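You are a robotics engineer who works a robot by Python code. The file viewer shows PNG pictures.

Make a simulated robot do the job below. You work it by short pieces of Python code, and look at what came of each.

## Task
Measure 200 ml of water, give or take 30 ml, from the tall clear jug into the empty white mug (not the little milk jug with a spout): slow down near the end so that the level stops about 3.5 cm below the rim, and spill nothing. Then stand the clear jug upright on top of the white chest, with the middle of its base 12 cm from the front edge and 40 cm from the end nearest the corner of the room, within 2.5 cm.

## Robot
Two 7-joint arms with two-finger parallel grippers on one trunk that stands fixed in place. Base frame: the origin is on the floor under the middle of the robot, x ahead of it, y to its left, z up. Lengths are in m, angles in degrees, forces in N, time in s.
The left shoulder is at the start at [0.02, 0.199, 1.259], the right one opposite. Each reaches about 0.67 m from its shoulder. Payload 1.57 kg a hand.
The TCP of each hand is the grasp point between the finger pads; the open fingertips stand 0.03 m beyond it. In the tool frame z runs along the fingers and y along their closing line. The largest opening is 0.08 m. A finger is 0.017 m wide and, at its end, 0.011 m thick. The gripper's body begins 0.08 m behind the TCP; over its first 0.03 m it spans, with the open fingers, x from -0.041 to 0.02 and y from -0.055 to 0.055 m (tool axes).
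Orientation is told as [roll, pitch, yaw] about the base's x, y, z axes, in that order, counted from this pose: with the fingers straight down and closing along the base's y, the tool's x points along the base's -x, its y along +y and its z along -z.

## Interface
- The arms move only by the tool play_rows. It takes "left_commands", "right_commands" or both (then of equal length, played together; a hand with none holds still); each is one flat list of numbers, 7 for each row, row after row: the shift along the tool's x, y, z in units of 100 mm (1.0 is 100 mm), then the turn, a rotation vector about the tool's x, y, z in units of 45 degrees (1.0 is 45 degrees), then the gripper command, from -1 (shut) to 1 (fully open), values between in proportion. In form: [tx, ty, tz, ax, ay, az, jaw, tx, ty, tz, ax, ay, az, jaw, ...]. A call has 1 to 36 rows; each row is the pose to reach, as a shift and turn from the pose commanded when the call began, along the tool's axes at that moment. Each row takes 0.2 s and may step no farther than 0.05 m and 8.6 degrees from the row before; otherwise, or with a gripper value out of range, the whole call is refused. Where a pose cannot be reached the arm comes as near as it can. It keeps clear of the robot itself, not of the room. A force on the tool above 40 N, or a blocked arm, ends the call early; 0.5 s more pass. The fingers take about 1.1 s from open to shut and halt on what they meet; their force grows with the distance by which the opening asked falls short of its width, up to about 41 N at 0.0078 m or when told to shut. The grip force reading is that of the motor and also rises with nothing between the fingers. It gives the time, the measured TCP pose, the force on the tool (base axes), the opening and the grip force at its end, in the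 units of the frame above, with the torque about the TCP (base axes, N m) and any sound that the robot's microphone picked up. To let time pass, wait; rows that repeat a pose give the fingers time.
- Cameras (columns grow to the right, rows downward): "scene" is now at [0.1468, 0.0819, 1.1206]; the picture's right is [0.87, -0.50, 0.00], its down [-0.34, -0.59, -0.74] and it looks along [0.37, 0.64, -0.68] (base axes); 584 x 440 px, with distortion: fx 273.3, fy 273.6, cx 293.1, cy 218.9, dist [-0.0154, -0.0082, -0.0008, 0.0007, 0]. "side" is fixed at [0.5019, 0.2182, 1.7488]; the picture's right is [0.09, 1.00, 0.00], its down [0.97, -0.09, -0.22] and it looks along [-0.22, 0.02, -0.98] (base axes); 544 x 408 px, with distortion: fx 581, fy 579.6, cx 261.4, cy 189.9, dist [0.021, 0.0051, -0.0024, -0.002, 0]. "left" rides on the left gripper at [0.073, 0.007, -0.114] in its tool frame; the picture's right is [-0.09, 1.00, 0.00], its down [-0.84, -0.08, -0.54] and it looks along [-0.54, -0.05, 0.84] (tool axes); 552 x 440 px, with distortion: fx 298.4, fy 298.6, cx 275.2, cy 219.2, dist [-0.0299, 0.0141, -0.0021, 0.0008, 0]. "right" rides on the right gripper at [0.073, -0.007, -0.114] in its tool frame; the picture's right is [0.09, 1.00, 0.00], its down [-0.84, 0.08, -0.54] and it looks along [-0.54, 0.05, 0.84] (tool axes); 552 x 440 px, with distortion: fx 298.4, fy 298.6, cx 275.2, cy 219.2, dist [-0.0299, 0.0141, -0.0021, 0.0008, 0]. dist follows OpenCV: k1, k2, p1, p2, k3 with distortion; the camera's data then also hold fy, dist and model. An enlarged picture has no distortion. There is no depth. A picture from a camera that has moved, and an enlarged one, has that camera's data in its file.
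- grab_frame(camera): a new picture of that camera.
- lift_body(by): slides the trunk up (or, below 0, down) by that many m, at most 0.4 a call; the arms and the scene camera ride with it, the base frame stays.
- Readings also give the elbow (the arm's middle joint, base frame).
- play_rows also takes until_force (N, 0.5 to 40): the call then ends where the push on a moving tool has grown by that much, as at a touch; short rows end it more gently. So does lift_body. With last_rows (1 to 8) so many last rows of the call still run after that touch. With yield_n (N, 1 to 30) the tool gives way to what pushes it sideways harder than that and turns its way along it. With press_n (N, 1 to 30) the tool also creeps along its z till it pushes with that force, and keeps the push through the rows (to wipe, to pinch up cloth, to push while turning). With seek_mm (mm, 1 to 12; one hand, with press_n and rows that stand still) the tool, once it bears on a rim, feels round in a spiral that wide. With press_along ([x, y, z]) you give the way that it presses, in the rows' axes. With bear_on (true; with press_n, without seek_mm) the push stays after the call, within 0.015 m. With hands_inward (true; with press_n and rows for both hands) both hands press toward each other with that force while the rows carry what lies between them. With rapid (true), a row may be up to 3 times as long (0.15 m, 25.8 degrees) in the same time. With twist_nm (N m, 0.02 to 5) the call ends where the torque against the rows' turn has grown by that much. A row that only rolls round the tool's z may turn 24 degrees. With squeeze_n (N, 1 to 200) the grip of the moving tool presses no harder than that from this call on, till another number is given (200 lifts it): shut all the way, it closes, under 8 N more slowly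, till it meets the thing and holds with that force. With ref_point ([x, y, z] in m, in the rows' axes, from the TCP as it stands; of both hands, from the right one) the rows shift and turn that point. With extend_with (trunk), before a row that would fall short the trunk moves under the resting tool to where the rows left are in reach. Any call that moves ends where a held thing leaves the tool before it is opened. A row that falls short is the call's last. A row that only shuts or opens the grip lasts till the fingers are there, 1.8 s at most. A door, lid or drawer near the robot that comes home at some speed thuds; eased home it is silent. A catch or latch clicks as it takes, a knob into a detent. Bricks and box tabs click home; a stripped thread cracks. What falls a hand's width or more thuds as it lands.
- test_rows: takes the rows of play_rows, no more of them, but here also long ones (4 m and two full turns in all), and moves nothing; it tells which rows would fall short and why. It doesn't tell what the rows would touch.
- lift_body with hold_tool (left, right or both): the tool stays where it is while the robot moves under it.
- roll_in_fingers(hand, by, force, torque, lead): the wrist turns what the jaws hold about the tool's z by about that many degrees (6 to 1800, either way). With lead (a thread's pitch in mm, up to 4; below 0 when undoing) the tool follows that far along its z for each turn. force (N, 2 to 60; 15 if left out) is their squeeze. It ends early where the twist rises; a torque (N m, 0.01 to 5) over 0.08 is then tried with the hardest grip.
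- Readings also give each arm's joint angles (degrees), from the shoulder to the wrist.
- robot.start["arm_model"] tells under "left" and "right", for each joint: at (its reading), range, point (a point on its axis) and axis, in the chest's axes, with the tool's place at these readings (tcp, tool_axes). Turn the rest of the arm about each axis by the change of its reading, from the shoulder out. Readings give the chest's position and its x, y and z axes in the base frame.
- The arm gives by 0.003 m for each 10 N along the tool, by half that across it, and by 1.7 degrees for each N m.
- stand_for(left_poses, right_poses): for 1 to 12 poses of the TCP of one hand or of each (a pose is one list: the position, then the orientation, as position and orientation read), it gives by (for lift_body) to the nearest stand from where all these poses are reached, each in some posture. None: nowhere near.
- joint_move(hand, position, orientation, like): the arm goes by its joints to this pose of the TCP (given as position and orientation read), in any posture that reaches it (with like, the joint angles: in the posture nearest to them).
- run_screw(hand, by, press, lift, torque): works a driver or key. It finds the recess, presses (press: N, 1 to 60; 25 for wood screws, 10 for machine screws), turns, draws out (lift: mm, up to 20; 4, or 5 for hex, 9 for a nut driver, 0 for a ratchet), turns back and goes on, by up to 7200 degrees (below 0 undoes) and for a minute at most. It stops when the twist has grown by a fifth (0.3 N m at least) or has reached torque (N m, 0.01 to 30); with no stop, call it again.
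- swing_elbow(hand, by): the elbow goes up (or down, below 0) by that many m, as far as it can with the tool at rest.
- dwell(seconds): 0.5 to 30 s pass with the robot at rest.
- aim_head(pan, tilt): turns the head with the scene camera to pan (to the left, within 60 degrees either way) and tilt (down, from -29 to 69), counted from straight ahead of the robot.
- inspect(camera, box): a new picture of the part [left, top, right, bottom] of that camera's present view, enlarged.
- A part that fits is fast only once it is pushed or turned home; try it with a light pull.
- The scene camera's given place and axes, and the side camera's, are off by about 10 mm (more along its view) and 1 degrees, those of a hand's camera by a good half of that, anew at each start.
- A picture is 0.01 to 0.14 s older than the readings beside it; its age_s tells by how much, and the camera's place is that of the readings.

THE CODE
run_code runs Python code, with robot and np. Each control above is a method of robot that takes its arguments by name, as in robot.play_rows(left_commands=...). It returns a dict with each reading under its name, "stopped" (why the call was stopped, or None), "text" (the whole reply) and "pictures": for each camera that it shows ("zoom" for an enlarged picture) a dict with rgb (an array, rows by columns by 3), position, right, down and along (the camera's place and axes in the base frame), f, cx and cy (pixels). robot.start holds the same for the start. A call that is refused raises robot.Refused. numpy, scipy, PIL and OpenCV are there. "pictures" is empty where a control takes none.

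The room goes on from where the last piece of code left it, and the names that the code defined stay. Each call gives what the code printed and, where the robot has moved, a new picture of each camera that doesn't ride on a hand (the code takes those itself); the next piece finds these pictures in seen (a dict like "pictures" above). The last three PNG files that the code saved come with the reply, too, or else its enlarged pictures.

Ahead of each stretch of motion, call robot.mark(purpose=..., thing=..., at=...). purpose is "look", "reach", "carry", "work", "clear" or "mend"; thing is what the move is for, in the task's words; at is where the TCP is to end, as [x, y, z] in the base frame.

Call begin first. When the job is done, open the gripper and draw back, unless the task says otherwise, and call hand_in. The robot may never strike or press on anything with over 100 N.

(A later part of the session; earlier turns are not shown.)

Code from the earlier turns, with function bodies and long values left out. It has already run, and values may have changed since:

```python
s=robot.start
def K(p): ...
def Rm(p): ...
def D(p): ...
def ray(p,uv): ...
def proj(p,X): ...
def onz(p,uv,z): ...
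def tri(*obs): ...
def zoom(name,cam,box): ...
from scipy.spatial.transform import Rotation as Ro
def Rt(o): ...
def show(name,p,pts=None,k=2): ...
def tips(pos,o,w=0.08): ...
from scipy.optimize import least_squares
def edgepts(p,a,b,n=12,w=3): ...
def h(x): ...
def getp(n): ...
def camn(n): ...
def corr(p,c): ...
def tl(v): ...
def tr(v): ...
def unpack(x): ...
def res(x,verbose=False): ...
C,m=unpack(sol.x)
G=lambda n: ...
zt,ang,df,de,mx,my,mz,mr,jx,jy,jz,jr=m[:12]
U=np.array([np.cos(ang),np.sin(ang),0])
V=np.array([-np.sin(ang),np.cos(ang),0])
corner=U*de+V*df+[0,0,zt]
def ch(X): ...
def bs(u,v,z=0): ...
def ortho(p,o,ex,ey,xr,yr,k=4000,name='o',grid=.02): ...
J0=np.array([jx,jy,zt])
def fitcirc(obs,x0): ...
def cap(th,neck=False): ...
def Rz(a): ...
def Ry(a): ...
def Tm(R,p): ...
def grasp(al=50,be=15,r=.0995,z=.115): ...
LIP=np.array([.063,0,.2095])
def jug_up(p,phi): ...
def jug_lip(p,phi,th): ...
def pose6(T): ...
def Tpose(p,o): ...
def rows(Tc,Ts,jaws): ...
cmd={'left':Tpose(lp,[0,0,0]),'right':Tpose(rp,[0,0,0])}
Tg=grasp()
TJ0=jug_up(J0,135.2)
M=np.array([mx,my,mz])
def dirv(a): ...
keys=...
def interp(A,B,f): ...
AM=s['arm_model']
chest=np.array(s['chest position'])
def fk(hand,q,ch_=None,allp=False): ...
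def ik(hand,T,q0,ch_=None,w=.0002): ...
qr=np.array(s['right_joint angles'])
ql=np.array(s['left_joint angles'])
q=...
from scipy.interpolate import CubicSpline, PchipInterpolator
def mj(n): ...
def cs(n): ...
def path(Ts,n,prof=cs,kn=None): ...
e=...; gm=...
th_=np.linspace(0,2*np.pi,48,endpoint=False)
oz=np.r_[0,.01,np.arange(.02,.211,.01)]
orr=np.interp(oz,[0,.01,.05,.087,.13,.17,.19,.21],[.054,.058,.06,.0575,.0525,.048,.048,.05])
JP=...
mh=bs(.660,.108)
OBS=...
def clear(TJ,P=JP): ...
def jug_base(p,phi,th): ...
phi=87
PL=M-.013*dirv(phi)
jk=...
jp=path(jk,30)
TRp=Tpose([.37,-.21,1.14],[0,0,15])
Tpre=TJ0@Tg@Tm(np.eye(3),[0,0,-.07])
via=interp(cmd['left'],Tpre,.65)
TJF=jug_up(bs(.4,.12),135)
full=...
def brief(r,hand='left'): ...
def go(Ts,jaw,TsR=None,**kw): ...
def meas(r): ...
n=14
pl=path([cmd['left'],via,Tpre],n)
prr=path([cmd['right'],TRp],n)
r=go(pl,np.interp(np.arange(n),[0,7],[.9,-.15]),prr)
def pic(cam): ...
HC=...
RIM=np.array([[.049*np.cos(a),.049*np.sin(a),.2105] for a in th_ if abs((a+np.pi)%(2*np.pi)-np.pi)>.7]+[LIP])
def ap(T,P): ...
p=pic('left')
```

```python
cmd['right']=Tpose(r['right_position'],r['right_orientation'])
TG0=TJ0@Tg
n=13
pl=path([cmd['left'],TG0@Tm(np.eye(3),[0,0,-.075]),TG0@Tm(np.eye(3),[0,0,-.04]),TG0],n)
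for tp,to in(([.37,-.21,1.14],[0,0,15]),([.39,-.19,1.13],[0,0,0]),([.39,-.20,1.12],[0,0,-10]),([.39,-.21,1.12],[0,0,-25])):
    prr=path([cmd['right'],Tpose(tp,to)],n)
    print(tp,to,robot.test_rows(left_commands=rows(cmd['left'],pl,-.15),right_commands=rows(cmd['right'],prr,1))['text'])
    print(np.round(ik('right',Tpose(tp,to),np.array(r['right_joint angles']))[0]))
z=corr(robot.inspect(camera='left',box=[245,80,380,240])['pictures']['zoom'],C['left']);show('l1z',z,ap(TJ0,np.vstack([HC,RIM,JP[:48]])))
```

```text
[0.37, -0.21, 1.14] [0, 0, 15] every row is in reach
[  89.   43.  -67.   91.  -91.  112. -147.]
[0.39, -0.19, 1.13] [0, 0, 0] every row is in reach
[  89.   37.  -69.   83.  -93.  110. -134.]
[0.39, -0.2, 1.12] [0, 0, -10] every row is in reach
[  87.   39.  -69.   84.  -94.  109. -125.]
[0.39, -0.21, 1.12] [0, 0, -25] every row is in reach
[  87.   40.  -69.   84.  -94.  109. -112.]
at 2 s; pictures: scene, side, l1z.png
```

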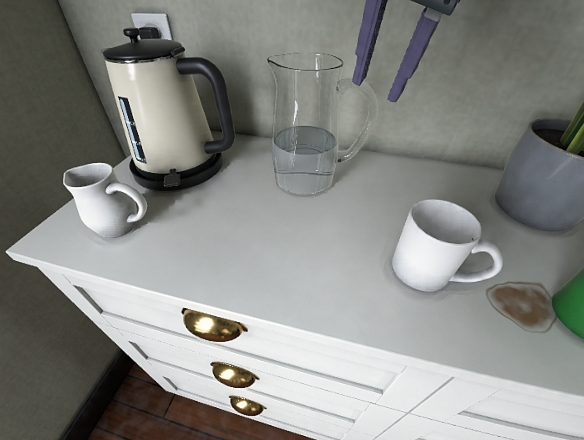

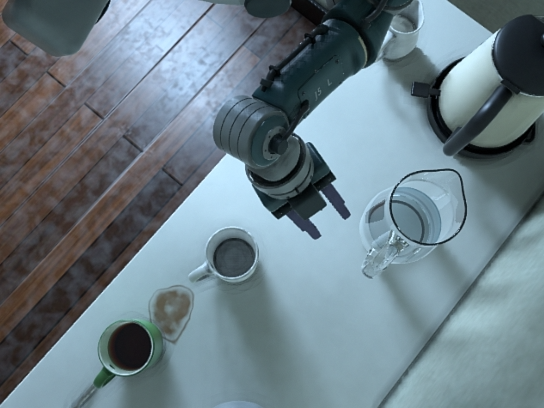

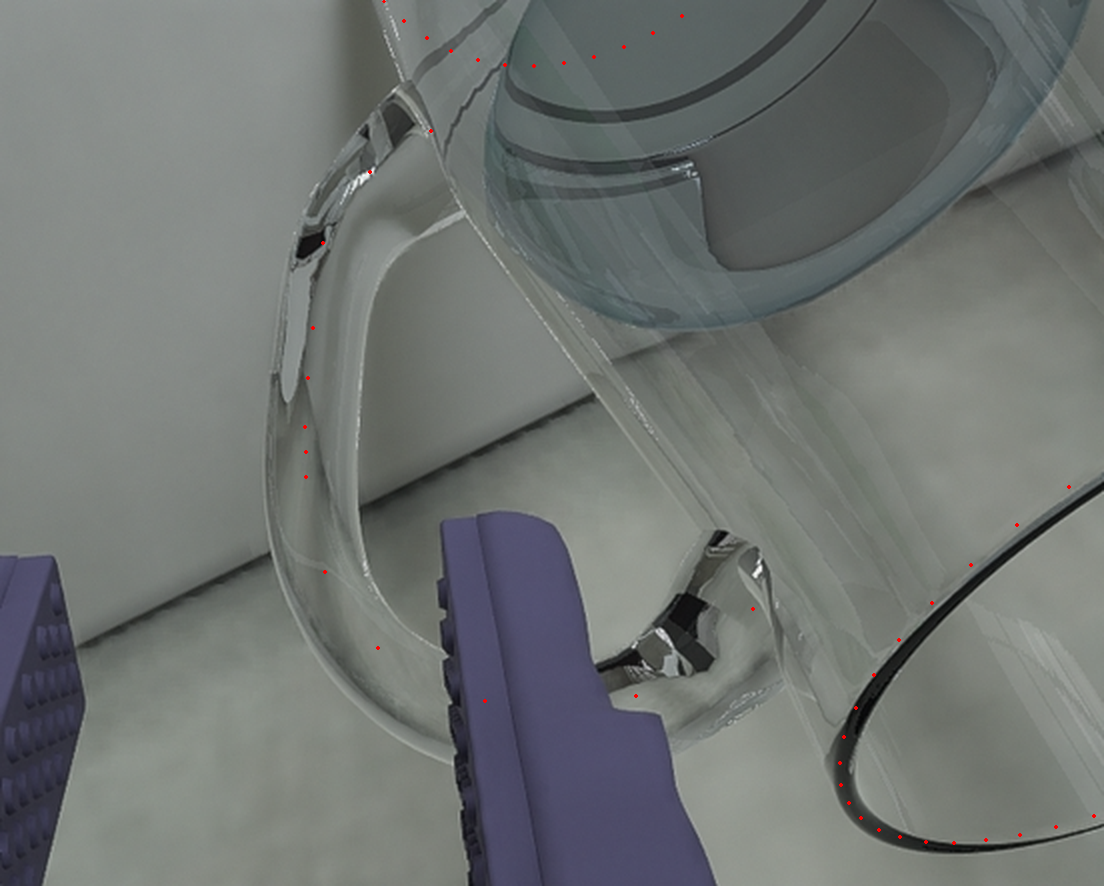

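```python
prr=path([cmd['right'],Tpose([.39,-.20,1.12],[0,0,-5])],n)
robot.mark(purpose='reach',thing='tall clear jug',at=pose6(TG0)[:3])
r=go(pl,-.15,prr); brief(r); brief(r,'right'); print(np.round(pose6(TG0),4))
p=pic('left');pL2=p; show('l2',p,ap(TJ0,np.vstack([HC,RIM,JP[:48]])))
```

```text
t 5.3 stop None pos [0.4504, 0.3914, 0.9145] ori [19.7, -38.3, 32.4] F [-0.1, 0.6, -0.6] M [0.01, -0.01, 0.01] w 0.0344 g 0.1 q [50.5, 38.3, -65.3, 65.3, 19.6, -77.2, 73.6] chest [-0.001, 0.0003, 1.256]
t 5.3 stop None pos [0.3893, -0.1989, 1.1203] ori [0.3, 0.1, -4.8] F [0.4, -0.3, 0.6] M [-0.02, 0.02, 0.01] w 0.0801 g 0.0 q [93.8, 39.7, -78.2, 84.0, -88.3, 104.2, -130.4] chest [-0.001, 0.0003, 1.256]
[  0.4524   0.3885   0.9135  19.279  -38.3808  32.9471]
at 5 s; pictures: scene, side, l2.png
```

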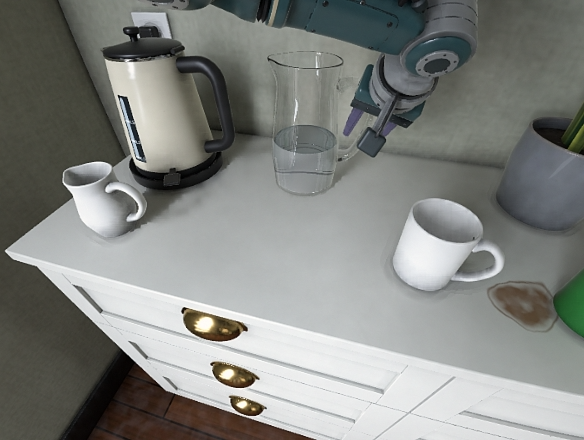

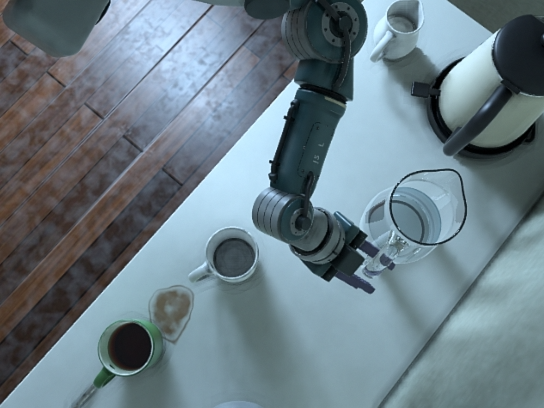

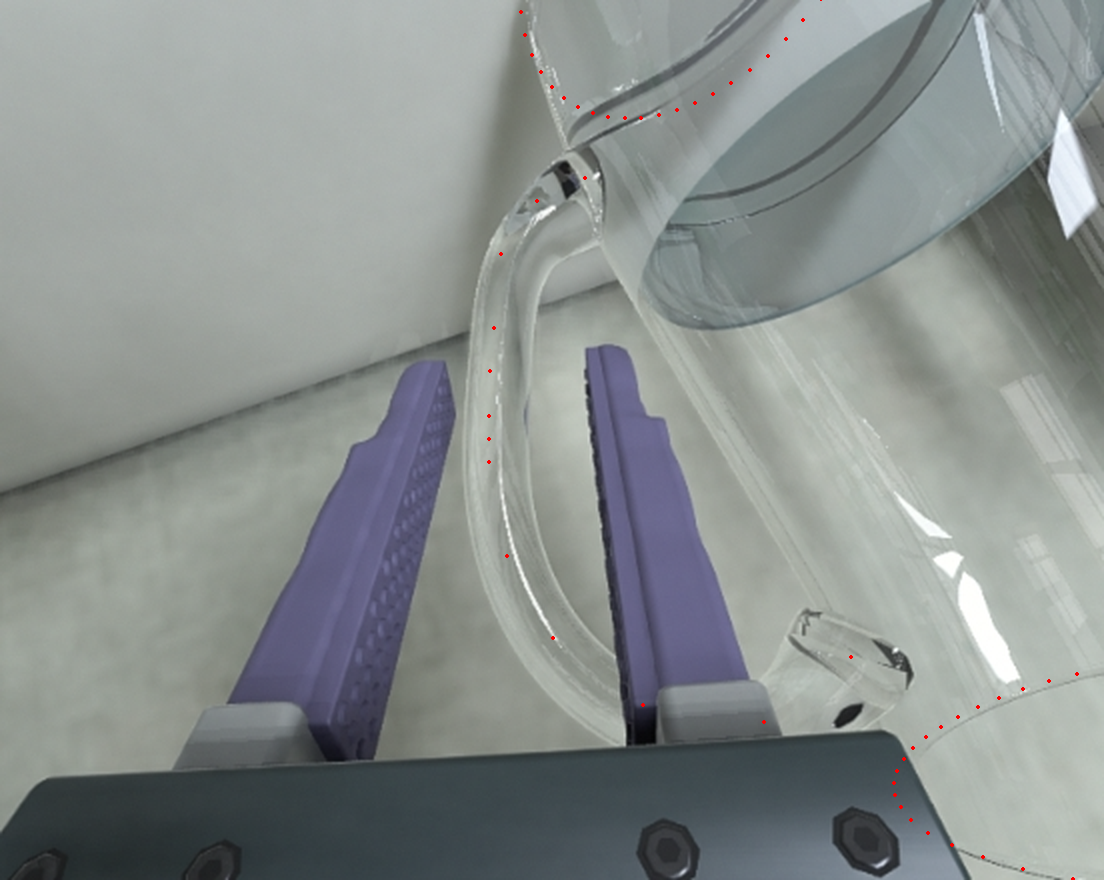

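```python
cmd['left']=meas(r)
TG1=TG0.copy();TG1[:3,3]-=U*.0005
ps=path([cmd['left'],TG1],2)+[TG1]*4
r=go(ps,[-.4,-.7,-1,-1,-1,-1]); brief(r)
p=pic('left');pL3=p; show('l3',p,ap(TJ0,np.vstack([HC,RIM,JP[:48]])))
```

```text
t 7.0 stop None pos [0.454, 0.3892, 0.9149] ori [20.6, -38.2, 32.4] F [-0.6, 0.4, 1.0] M [0.38, 0.47, -0.02] w 0.0154 g 40.8 q [50.9, 37.1, -65.5, 63.9, 19.2, -77.5, 73.4] chest [-0.0011, 0.0005, 1.256]
at 7 s; pictures: scene, side, l3.png
```

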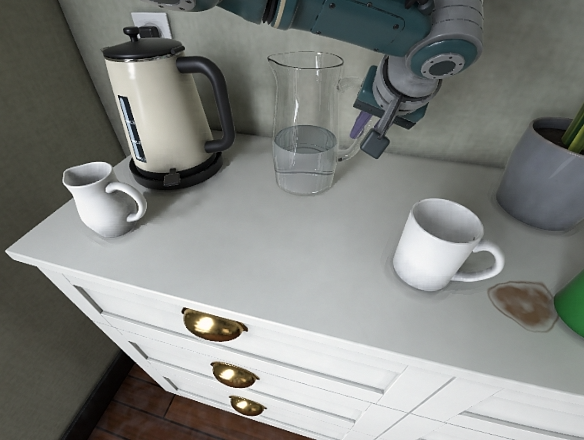

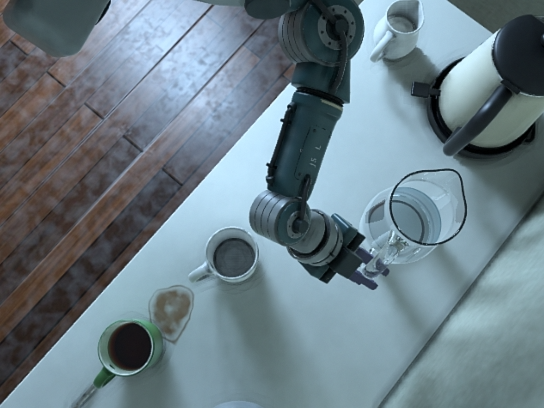

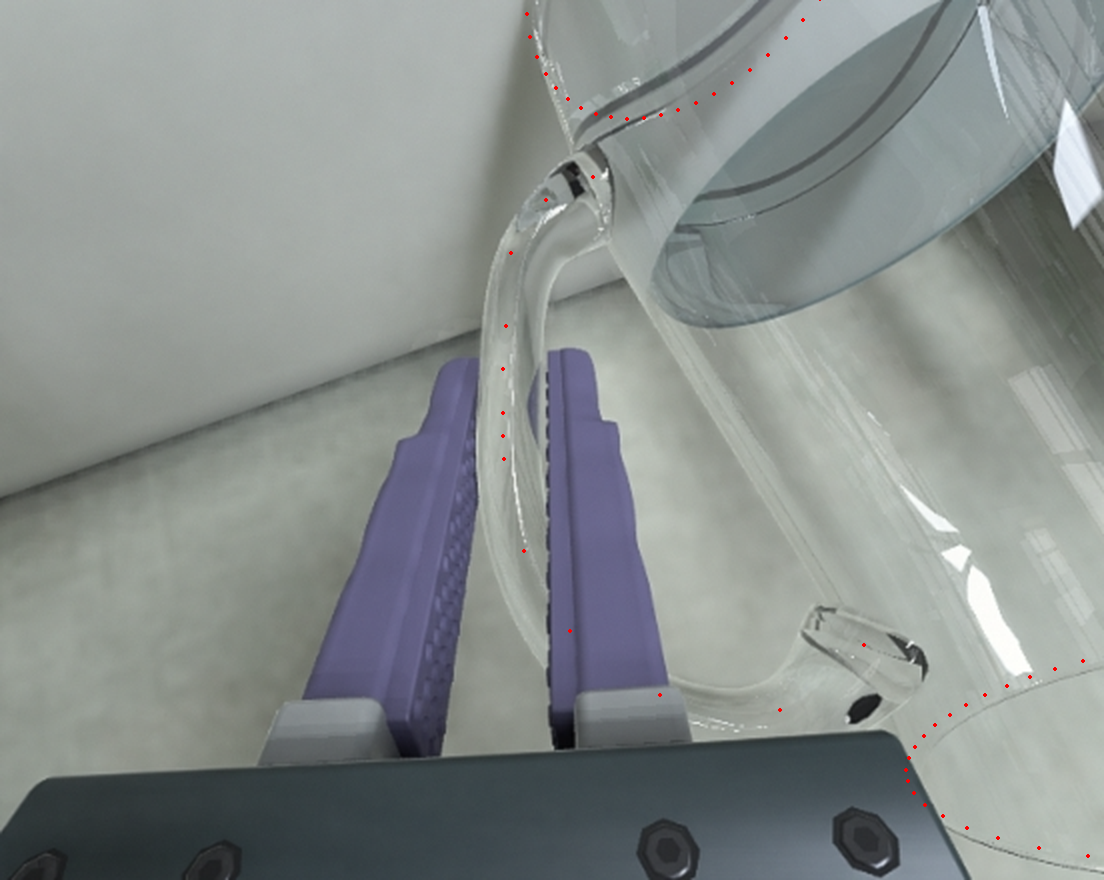

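```python
Tgrip=meas(r)
T1=cmd['left'].copy();T1[:3,3]+=[-.003,-.008,.05]
robot.mark(purpose='carry',thing='tall clear jug',at=pose6(T1)[:3])
r=go(path([cmd['left'],T1],8)+[T1]*3,-1); brief(r)
Tg_eff=np.linalg.inv(TJ0)@Tgrip
TJ=meas(r)@np.linalg.inv(Tg_eff)
p=pic('left');pL4=p; show('l4',p,ap(TJ,np.vstack([HC,RIM,JP[:48]])))
def zm(cam,box): return corr(robot.inspect(camera=cam,box=box)['pictures']['zoom'],C[cam])
zs=zm('scene',[220,0,410,200]);show('s4',zs,ap(TJ,np.vstack([HC,RIM,JP[:48]])))
zd=zm('side',[340,150,500,295]);show('d4',zd,ap(TJ,np.vstack([HC,RIM,JP[:48]])))
```

```text
t 9.8 stop None pos [0.4497, 0.3762, 0.9627] ori [18.5, -38.3, 33.4] F [-0.5, 0.0, -16.2] M [-0.79, -1.19, -0.03] w 0.0162 g 40.6 q [54.4, 42.3, -63.9, 76.8, 23.0, -87.0, 72.8] chest [-0.0011, -0.0017, 1.2546]
at 10 s; pictures: scene, side, l4.png, s4.png, d4.png
```

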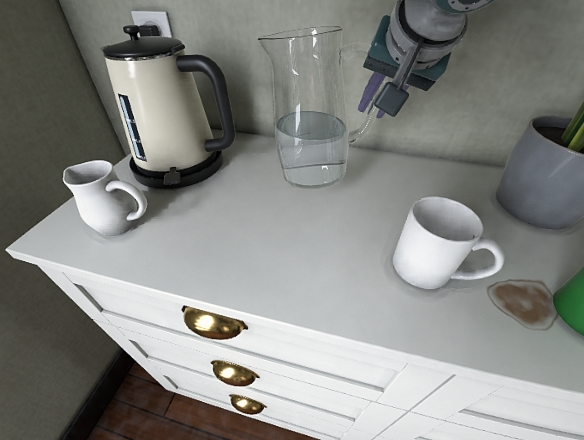

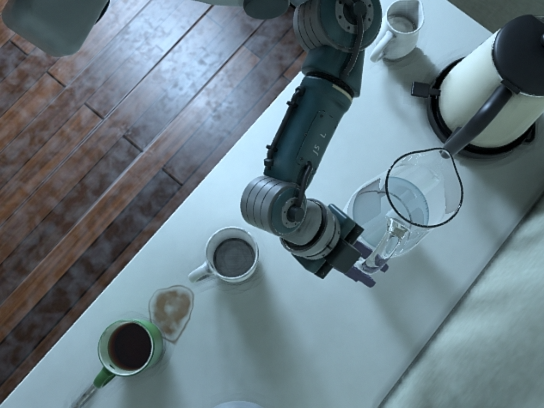

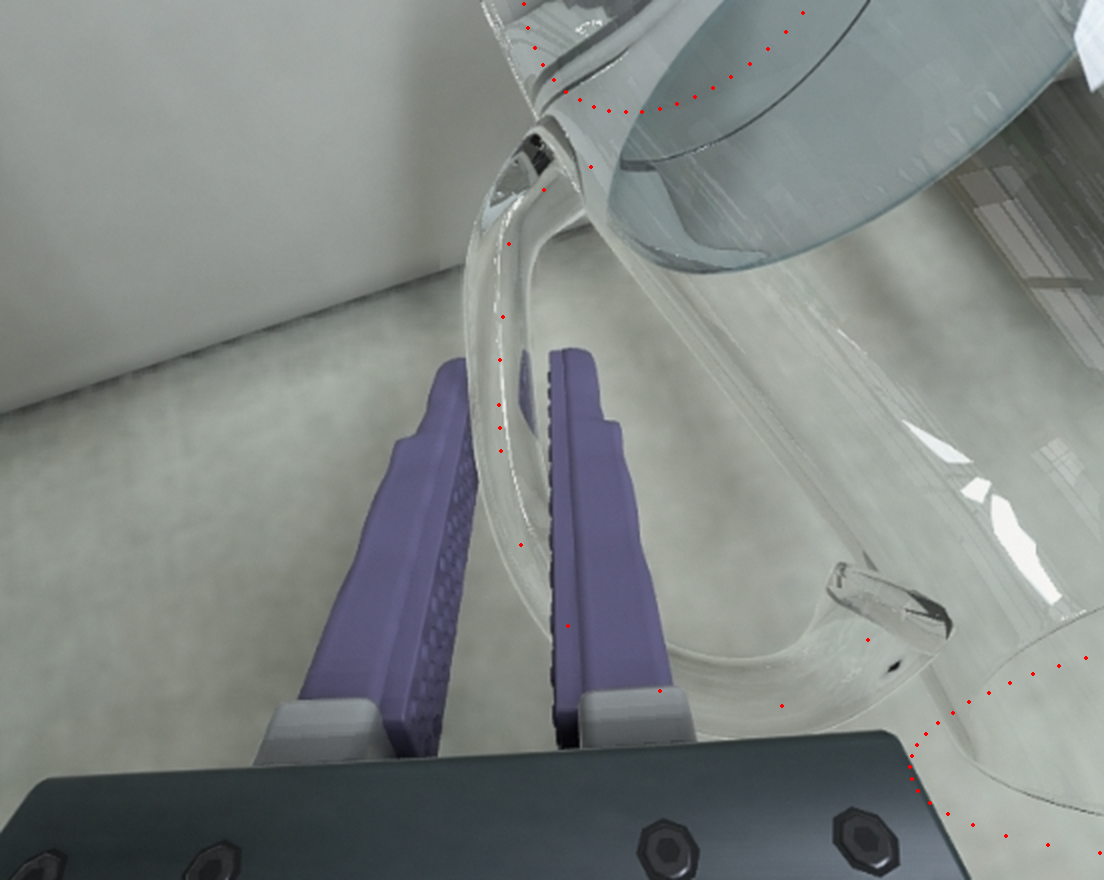

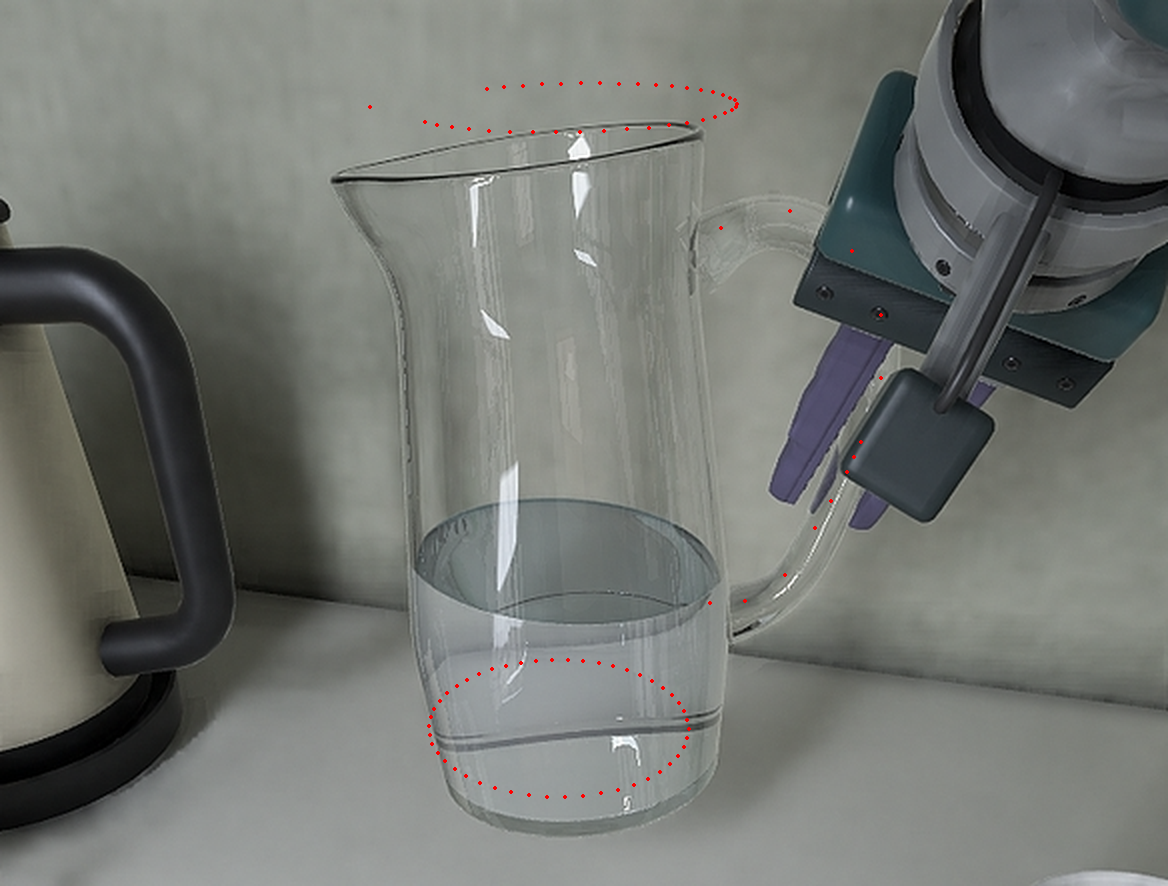

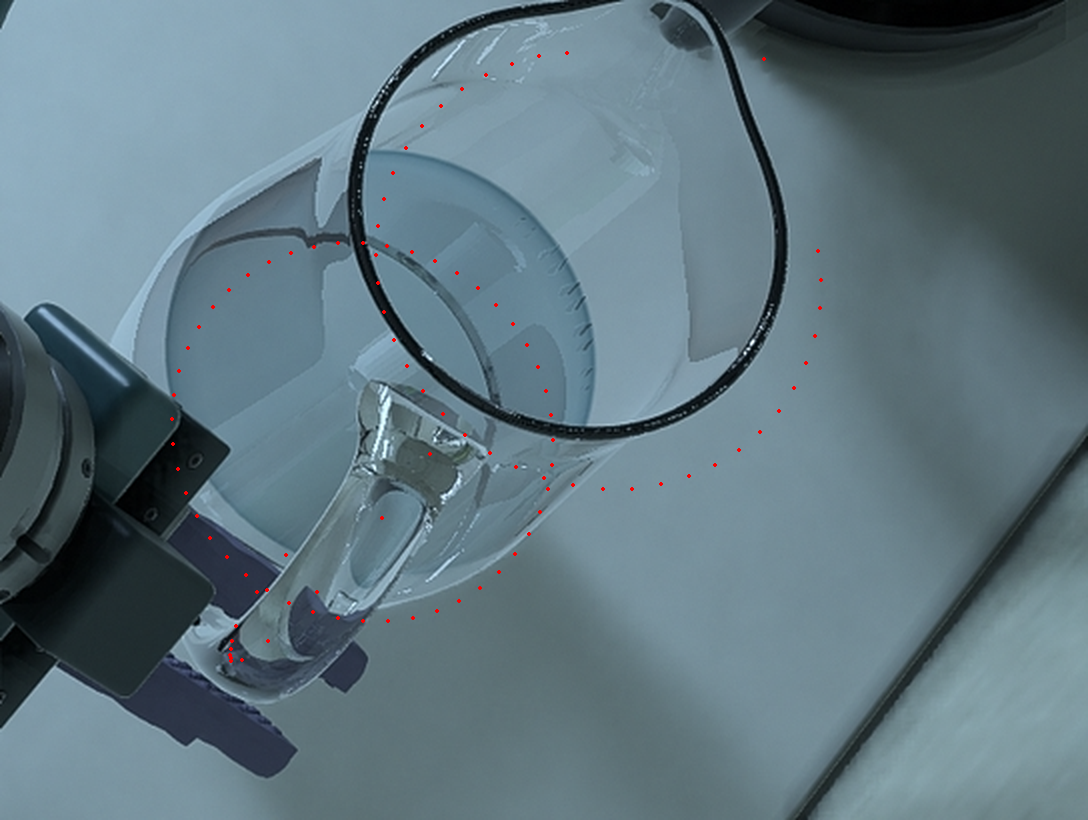

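```python
r4=r
# rim outline from the start picture
rimpx=[(203,160),(210,120),(232,88),(265,67),(300,59),(335,58),(365,55),(388,61),(401,82),(408,125),(414,180),(398,225),(365,255),(320,267),(280,262),(240,243),(212,205)]
q=ap(np.linalg.inv(TJ0),[onz(G('sd_jug'),uv,jz) for uv in rimpx]);print(np.c_[np.degrees(np.arctan2(q[:,1],q[:,0])),np.hypot(q[:,0],q[:,1])*1000].round(1).T)
def rimr(a): a=(a+np.pi)%(2*np.pi)-np.pi; return .0492+.0142*np.exp(-(a/.36)**2)
a_=np.linspace(-np.pi,np.pi,1441);RC=np.c_[rimr(a_)*np.cos(a_),rimr(a_)*np.sin(a_),.2105+0*a_]
def dT(x,c=np.array([-.0995,0,.115])): R=Ro.from_rotvec(x[3:]).as_matrix();return Tm(R,x[:3]+c-R@c)
def fitjug(TJ,obs,tips=(),prior=(.004,.004,.008,.2,.3,.2)):
    rs=[ray(p,uv) for p,l in obs for uv in l]; ts=[ray(p,uv) for p,uv in tips]
    def f(x):
        T=TJ@dT(x);W=ap(T,RC);out=[]
        for o,d in rs:
            c=np.cross(W-o,d);i=np.argmin((c*c).sum(1));tg=W[(i+1)%1440]-W[i-1];nn=np.cross(tg,d);nn/=np.linalg.norm(nn);out.append(nn@(W[i]-o)/.001)
        for o,d in ts: out+=list(np.cross(ap(T,RC[720])[0]-o,d)/.001)
        return np.r_[out,x/np.array(prior)]
    so=least_squares(f,np.zeros(6),x_scale=[.01]*3+[.1]*3,loss='soft_l1');print('res',so.fun.round(1));print('d',so.x[:3],np.degrees(so.x[3:]))
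    return TJ@dT(so.x)
def jinfo(T):
    y,p_,r_=Ro.from_matrix(T[:3,:3]).as_euler('ZYX',degrees=True);print('base',T[:3,3],'lip',ap(T,LIP)[0],'phi %.1f tilt %.1f roll %.1f'%(y,p_,r_),clear(T))
TJ4=fitjug(TJ,[(zs,[h(x) for x in[(400,179),(480,174),(560,165),(640,152),(700,133),(660,123),(580,130),(500,142),(420,158)]]),(zd,[h(x) for x in[(356,200),(375,110),(420,58),(500,15),(370,280),(420,355),(500,410),(590,433),(680,413),(750,350),(781,250),(760,150),(725,50)]])],[(zs,h((335,180)))])
jinfo(TJ4);show('l4',pL4,ap(TJ4,np.vstack([HC,RC[::20],JP[:48]])));show('s4',zs,ap(TJ4,np.vstack([HC,RC[::20],JP[:48]])))
```

```text
[[ 129.   106.2   83.9   61.4   41.2   22.8    9.9    0.2  -10.1  -29.5  -59.6  -86.5 -111.5 -137.2 -158.8  178.2  153.8]
 [  49.1   49.1   48.8   48.7   49.3   52.2   59.4   63.2   59.8   50.9   49.3   49.3   49.2   48.8   49.2   50.7   50.1]]
res [-0.5 -0.4 -0.   0.4  0.4  0.2  0.1 -0.1 -0.2 -0.1  0.1 -0.7  0.1  0.4 -0.1 -0.8 -0.4 -0.4 -0.2  0.5  0.5 -0.5 -0.5 -0.  -1.4 -0.2  0.1  0.1  0.2  0.4  0.7]
d [-0.0009  0.0004  0.0012] [2.6468 6.2661 7.7769]
base [0.3777 0.4191 0.8355] lip [0.3135 0.4839 1.0344] phi 142.9 tilt 7.6 roll 3.6 {'mug': 0.128, 'mugh': 0.206, 'green': 0.301, 'kettle': 0.063, 'milk': 0.191, 'pot': 0.22, 'table': 0.029, 'wall': 0.123}
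at 10 s; pictures: l4.png, s4.png
```

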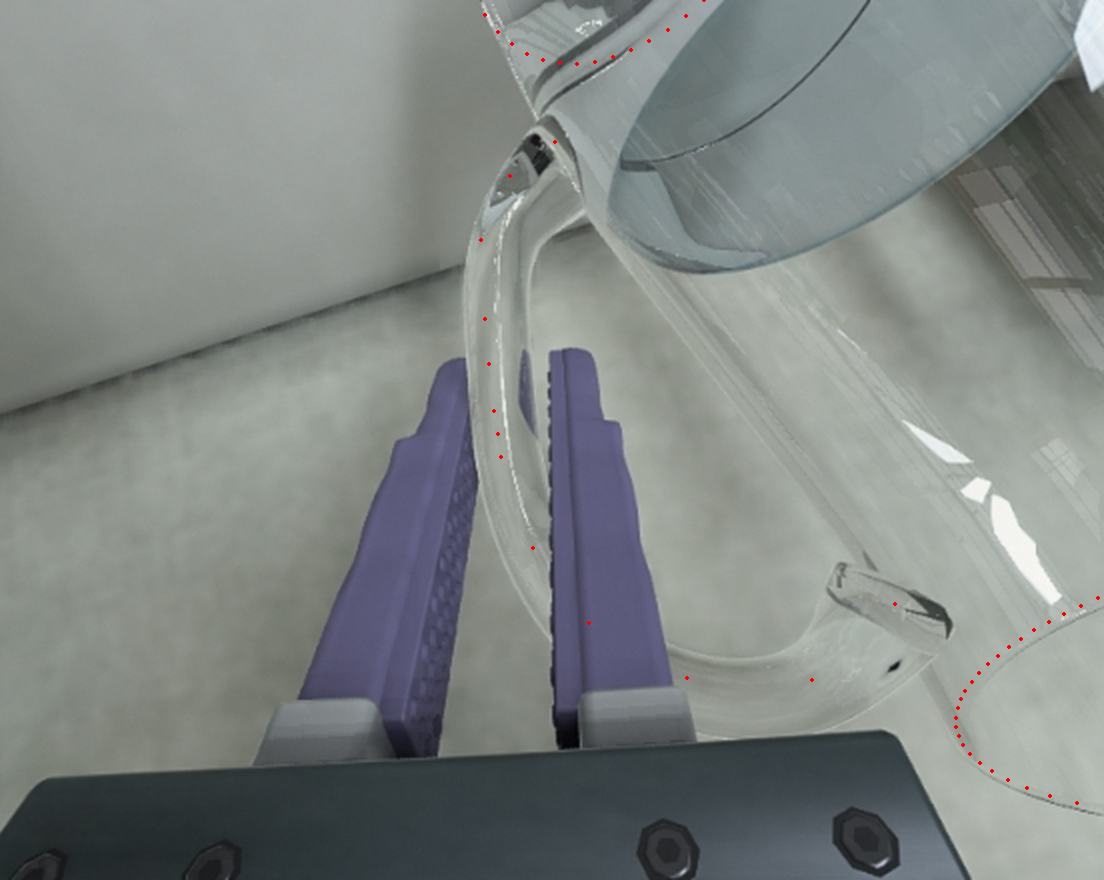

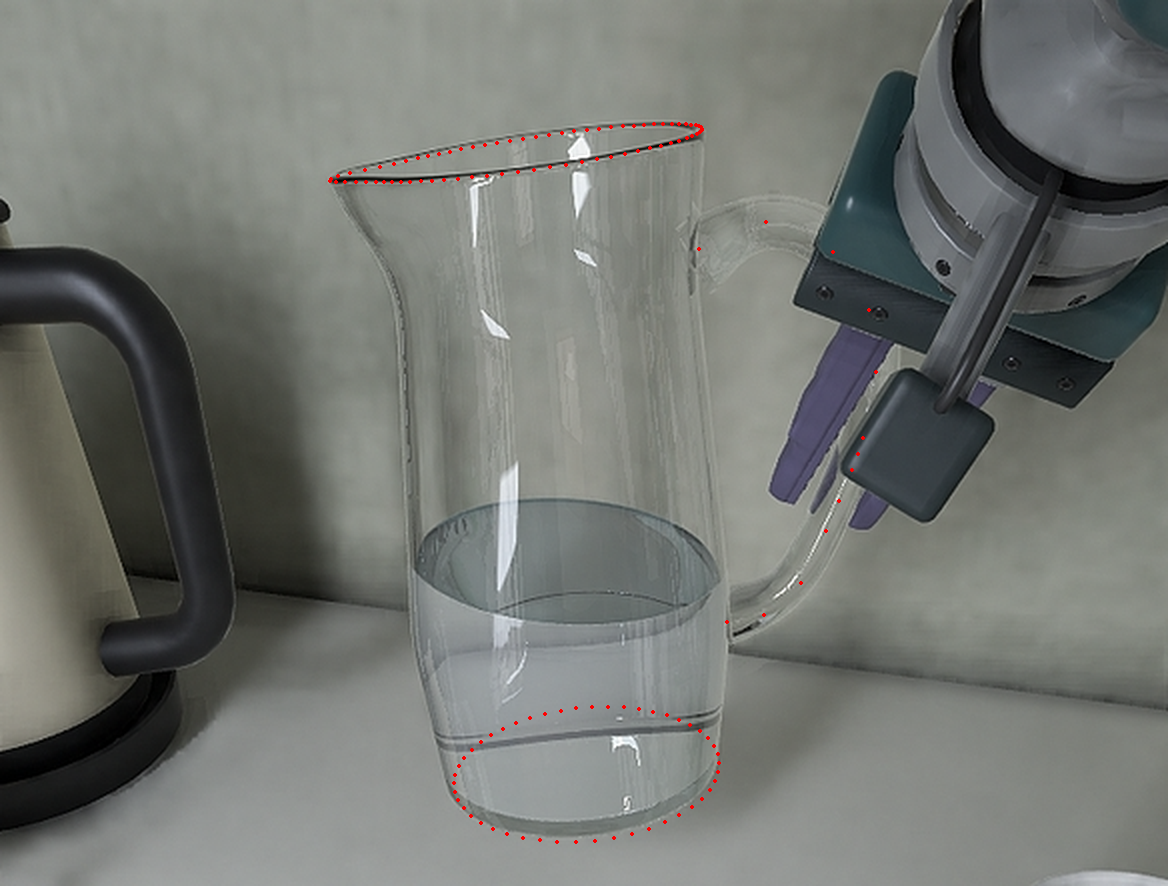

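```python
Tg4=np.linalg.inv(TJ4)@meas(r4)
jk=[TJ4,jug_base([.381,.385,zt+.10],135,8),jug_base([.386,.315,zt+.145],118,10),jug_base([.395,.17,zt+.165],97,22),jug_lip(PL+[0,0,.145],phi,40),jug_lip(PL+[0,0,.08],phi,50)]
n=30
jp=path(jk,n)
for T in jp[1::3]: jinfo(T)
offp=cmd['left'][:3,3]-meas(r4)[:3,3];offr=Ro.from_matrix(cmd['left'][:3,:3]@meas(r4)[:3,:3].T).as_rotvec();print(offp,np.degrees(offr))
pl=[]
for T,f in zip(jp,cs(n)):
    A=T@Tg4;pl.append(Tm(Ro.from_rotvec(offr*(1-f)).as_matrix()@A[:3,:3],A[:3,3]+offp))
more=[jug_lip(PL+[0,0,hh],phi,t)@Tg4 for t,hh in((55,.05),(60,.032),(65,.022),(70,.022),(76,.02))]
print(robot.test_rows(left_commands=rows(cmd['left'],pl+more,-1))['text'])
q=np.array(r4['left_joint angles'])
for T in pl[2::3]+more:
    q,e=ik('left',T,q);print(np.round(q),round(e,4),'cam',ap(T,[.073,.007,-.114])[0],'wrist',ap(T,[0,0,-.21])[0])
```

```text
base [0.3779 0.417  0.8416] lip [0.3133 0.4812 1.0405] phi 142.4 tilt 7.7 roll 3.1 {'mug': 0.126, 'mugh': 0.204, 'green': 0.299, 'kettle': 0.065, 'milk': 0.192, 'pot': 0.218, 'table': 0.035, 'wall': 0.125}
base [0.3793 0.4042 0.8707] lip [0.3132 0.4668 1.0696] phi 139.5 tilt 7.8 roll 1.3 {'mug': 0.112, 'mugh': 0.191, 'green': 0.289, 'kettle': 0.077, 'milk': 0.196, 'pot': 0.209, 'table': 0.065, 'wall': 0.134}
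base [0.3819 0.3743 0.9092] lip [0.3192 0.4418 1.1077] phi 132.3 tilt 8.2 roll -0.2 {'mug': 0.088, 'mugh': 0.166, 'green': 0.27, 'kettle': 0.112, 'milk': 0.21, 'pot': 0.194, 'table': 0.103, 'wall': 0.154}
base [0.3858 0.318  0.9427] lip [0.3388 0.404  1.1383] phi 118.6 tilt 9.9 roll -0.0 {'mug': 0.065, 'mugh': 0.127, 'green': 0.23, 'kettle': 0.163, 'milk': 0.24, 'pot': 0.183, 'table': 0.135, 'wall': 0.189}
base [0.3913 0.2437 0.9578] lip [0.3606 0.3547 1.1439] phi 105.8 tilt 15.0 roll 0.2 {'mug': 0.071, 'mugh': 0.093, 'green': 0.175, 'kettle': 0.213, 'milk': 0.284, 'pot': 0.169, 'table': 0.145, 'wall': 0.223}
base [0.3952 0.1621 0.9634] lip [0.3797 0.3003 1.1323] phi 96.4 tilt 22.7 roll 0.0 {'mug': 0.049, 'mugh': 0.073, 'green': 0.126, 'kettle': 0.262, 'milk': 0.333, 'pot': 0.158, 'table': 0.144, 'wall': 0.256}
base [0.3965 0.0778 0.9507] lip [0.3939 0.2355 1.1024] phi 91.0 tilt 29.4 roll 0.0 {'mug': 0.043, 'mugh': 0.04, 'green': 0.076, 'kettle': 0.317, 'milk': 0.383, 'pot': 0.163, 'table': 0.126, 'wall': 0.295}
base [0.397  0.0162 0.9286] lip [0.4038 0.1911 1.0598] phi 87.7 tilt 36.4 roll -0.0 {'mug': 0.072, 'mugh': 0.056, 'green': 0.048, 'kettle': 0.358, 'milk': 0.404, 'pot': 0.161, 'table': 0.098, 'wall': 0.32}
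base [ 0.3968 -0.01    0.9058] lip [0.4074 0.1807 1.0124] phi 86.8 tilt 44.1 roll 0.0 {'mug': 0.07, 'mugh': 0.055, 'green': 0.041, 'kettle': 0.368, 'milk': 0.396, 'pot': 0.159, 'table': 0.07, 'wall': 0.324}
base [ 0.3962 -0.0179  0.888 ] lip [0.4067 0.1822 0.9757] phi 87.0 tilt 49.6 roll -0.0 {'mug': 0.055, 'mugh': 0.041, 'green': 0.037, 'kettle': 0.366, 'milk': 0.383, 'pot': 0.159, 'table': 0.049, 'wall': 0.321}
[-0.0006  0.0047  0.0008] [0.5556 0.2667 0.0303]
every row is in reach
[ 54.  44. -64.  81.  22. -90.  74.] 0.0 cam [0.3571 0.2801 1.016 ] wrist [0.3782 0.2475 1.1304]
[ 56.  45. -64.  93.  22. -97.  74.] 0.0 cam [0.3453 0.2601 1.0467] wrist [0.3612 0.2236 1.1607]
[  59.   46.  -64.  107.   24. -104.   71.] 0.0 cam [0.3226 0.2294 1.0842] wrist [0.3302 0.1908 1.1985]
[  61.   44.  -63.  120.   28. -107.   69.] 0.0 cam [0.295  0.1914 1.1143] wrist [0.2921 0.1573 1.2301]
[  62.   40.  -61.  128.   32. -105.   69.] 0.0 cam [0.2753 0.1538 1.1331] wrist [0.2624 0.1345 1.2516]
[  62.   33.  -61.  128.   33. -102.   71.] 0.0 cam [0.2684 0.1096 1.137 ] wrist [0.2517 0.1078 1.2566]
[ 60.  25. -64. 124.  28. -96.  74.] 0.0 cam [0.2674 0.06   1.1202] wrist [0.2505 0.0736 1.239 ]
[ 54.  23. -65. 121.  24. -86.  76.] 0.0 cam [0.269  0.0383 1.0963] wrist [0.2534 0.0674 1.2125]
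[ 47.  28. -64. 121.  20. -73.  78.] 0.0 cam [0.2699 0.0442 1.0679] wrist [0.2553 0.0889 1.1791]
[ 44.  31. -63. 121.  19. -67.  79.] 0.0 cam [0.27   0.0495 1.0539] wrist [0.2556 0.1007 1.1624]
[ 39.  33. -62. 119.  17. -58.  81.] 0.0 cam [0.271  0.0523 1.0353] wrist [0.2571 0.1128 1.139 ]
[ 36.  37. -60. 119.  18. -50.  82.] 0.0 cam [0.2714 0.0608 1.0289] wrist [0.258  0.1301 1.127 ]
[ 34.  40. -58. 119.  20. -43.  84.] 0.0 cam [0.2719 0.0703 1.0297] wrist [0.259  0.1479 1.1215]
[ 33.  44. -56. 120.  23. -38.  85.] 0.0 cam [0.2725 0.0808 1.0397] wrist [0.2599 0.166  1.1243]
[ 31.  48. -54. 120.  27. -30.  87.] 0.0 cam [0.2732 0.0943 1.0483] wrist [0.2611 0.1879 1.1237]
at 10 s; pictures: scene, side
```

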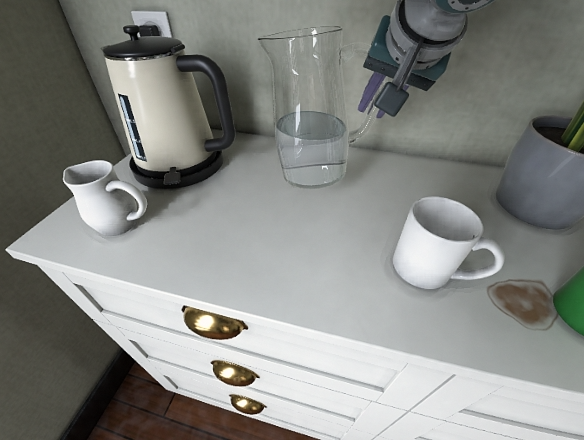

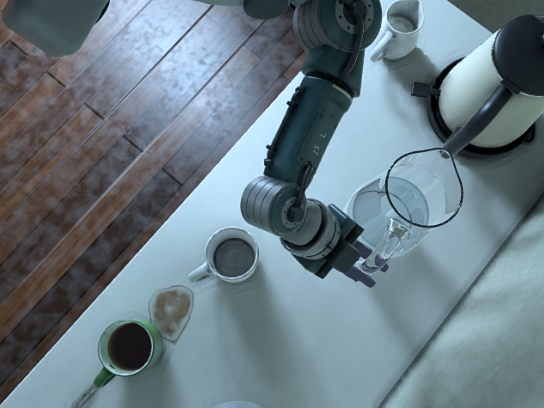

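```python
robot.mark(purpose='carry',thing='tall clear jug',at=pose6(pl[-1])[:3])
r=go(pl+[pl[-1]]*6,-1); print(r['text']); r5=r
TJ=meas(r)@np.linalg.inv(Tg4); jinfo(TJ)
MD=np.vstack([HC,RC[::20],JP[:48]])
MR=np.c_[mx+mr*np.cos(th_),my+mr*np.sin(th_),mz+0*th_]
p=pic('left');pL5=p; show('l5',p,ap(TJ,MD))
zs=zm('scene',[370,90,584,310]);show('s5',zs,np.vstack([ap(TJ,MD),MR]))
zd=zm('side',[80,150,300,340]);show('d5',zd,np.vstack([ap(TJ,MD),MR]))
```

```text
clock: 18.1
left_position: [0.402, 0.009, 1.039]
left_orientation: [-37.9, -41.7, 17.5]
left_contact_force: [0.2, 0.1, -15.7]
left_mean force: [0.02, -0.25, -15.67]
left_moment: [-0.58, -0.04, -0.01]
left_width: 0.0145
left_grasp_force: 41.3
left_joint angles: [42.9, 30.3, -61.6, 120.2, 19.1, -67.3, 77.7]
left_elbow: [0.176, 0.2996, 1.1077]
right_position: [0.3883, -0.2003, 1.1194]
right_orientation: [0.3, 0.1, -4.8]
right_contact_force: [0.7, 0.4, 0.7]
right_mean force: [0.04, 0.05, -0.18]
right_moment: [0.0, 0.02, 0.01]
right_width: 0.0801
right_grasp_force: 0.1
right_joint angles: [93.3, 40.0, -78.4, 84.4, -88.6, 103.7, -130.4]
right_elbow: [0.2185, -0.3331, 1.2751]
left joints allow a turn about the tool's z of: [180.0, -150.0]
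trunk travel left (down, up): [-0.633, 0.607]
chest position: [-0.0012, -0.0004, 1.2588]
chest axes: [[1.0, 0.0, -0.0011], [0.0, 1.0, -0.0002], [0.0011, 0.0002, 1.0]]
head pan, tilt: [60.2, 42.5]
stops so far: 1
base [ 0.3993 -0.0155  0.8887] lip [0.4088 0.1854 0.9748] phi 87.0 tilt 50.1 roll -0.3 {'mug': 0.053, 'mugh': 0.038, 'green': 0.034, 'kettle': 0.364, 'milk': 0.382, 'pot': 0.156, 'table': 0.049, 'wall': 0.317}
at 18 s; pictures: scene, side, l5.png, s5.png, d5.png
```

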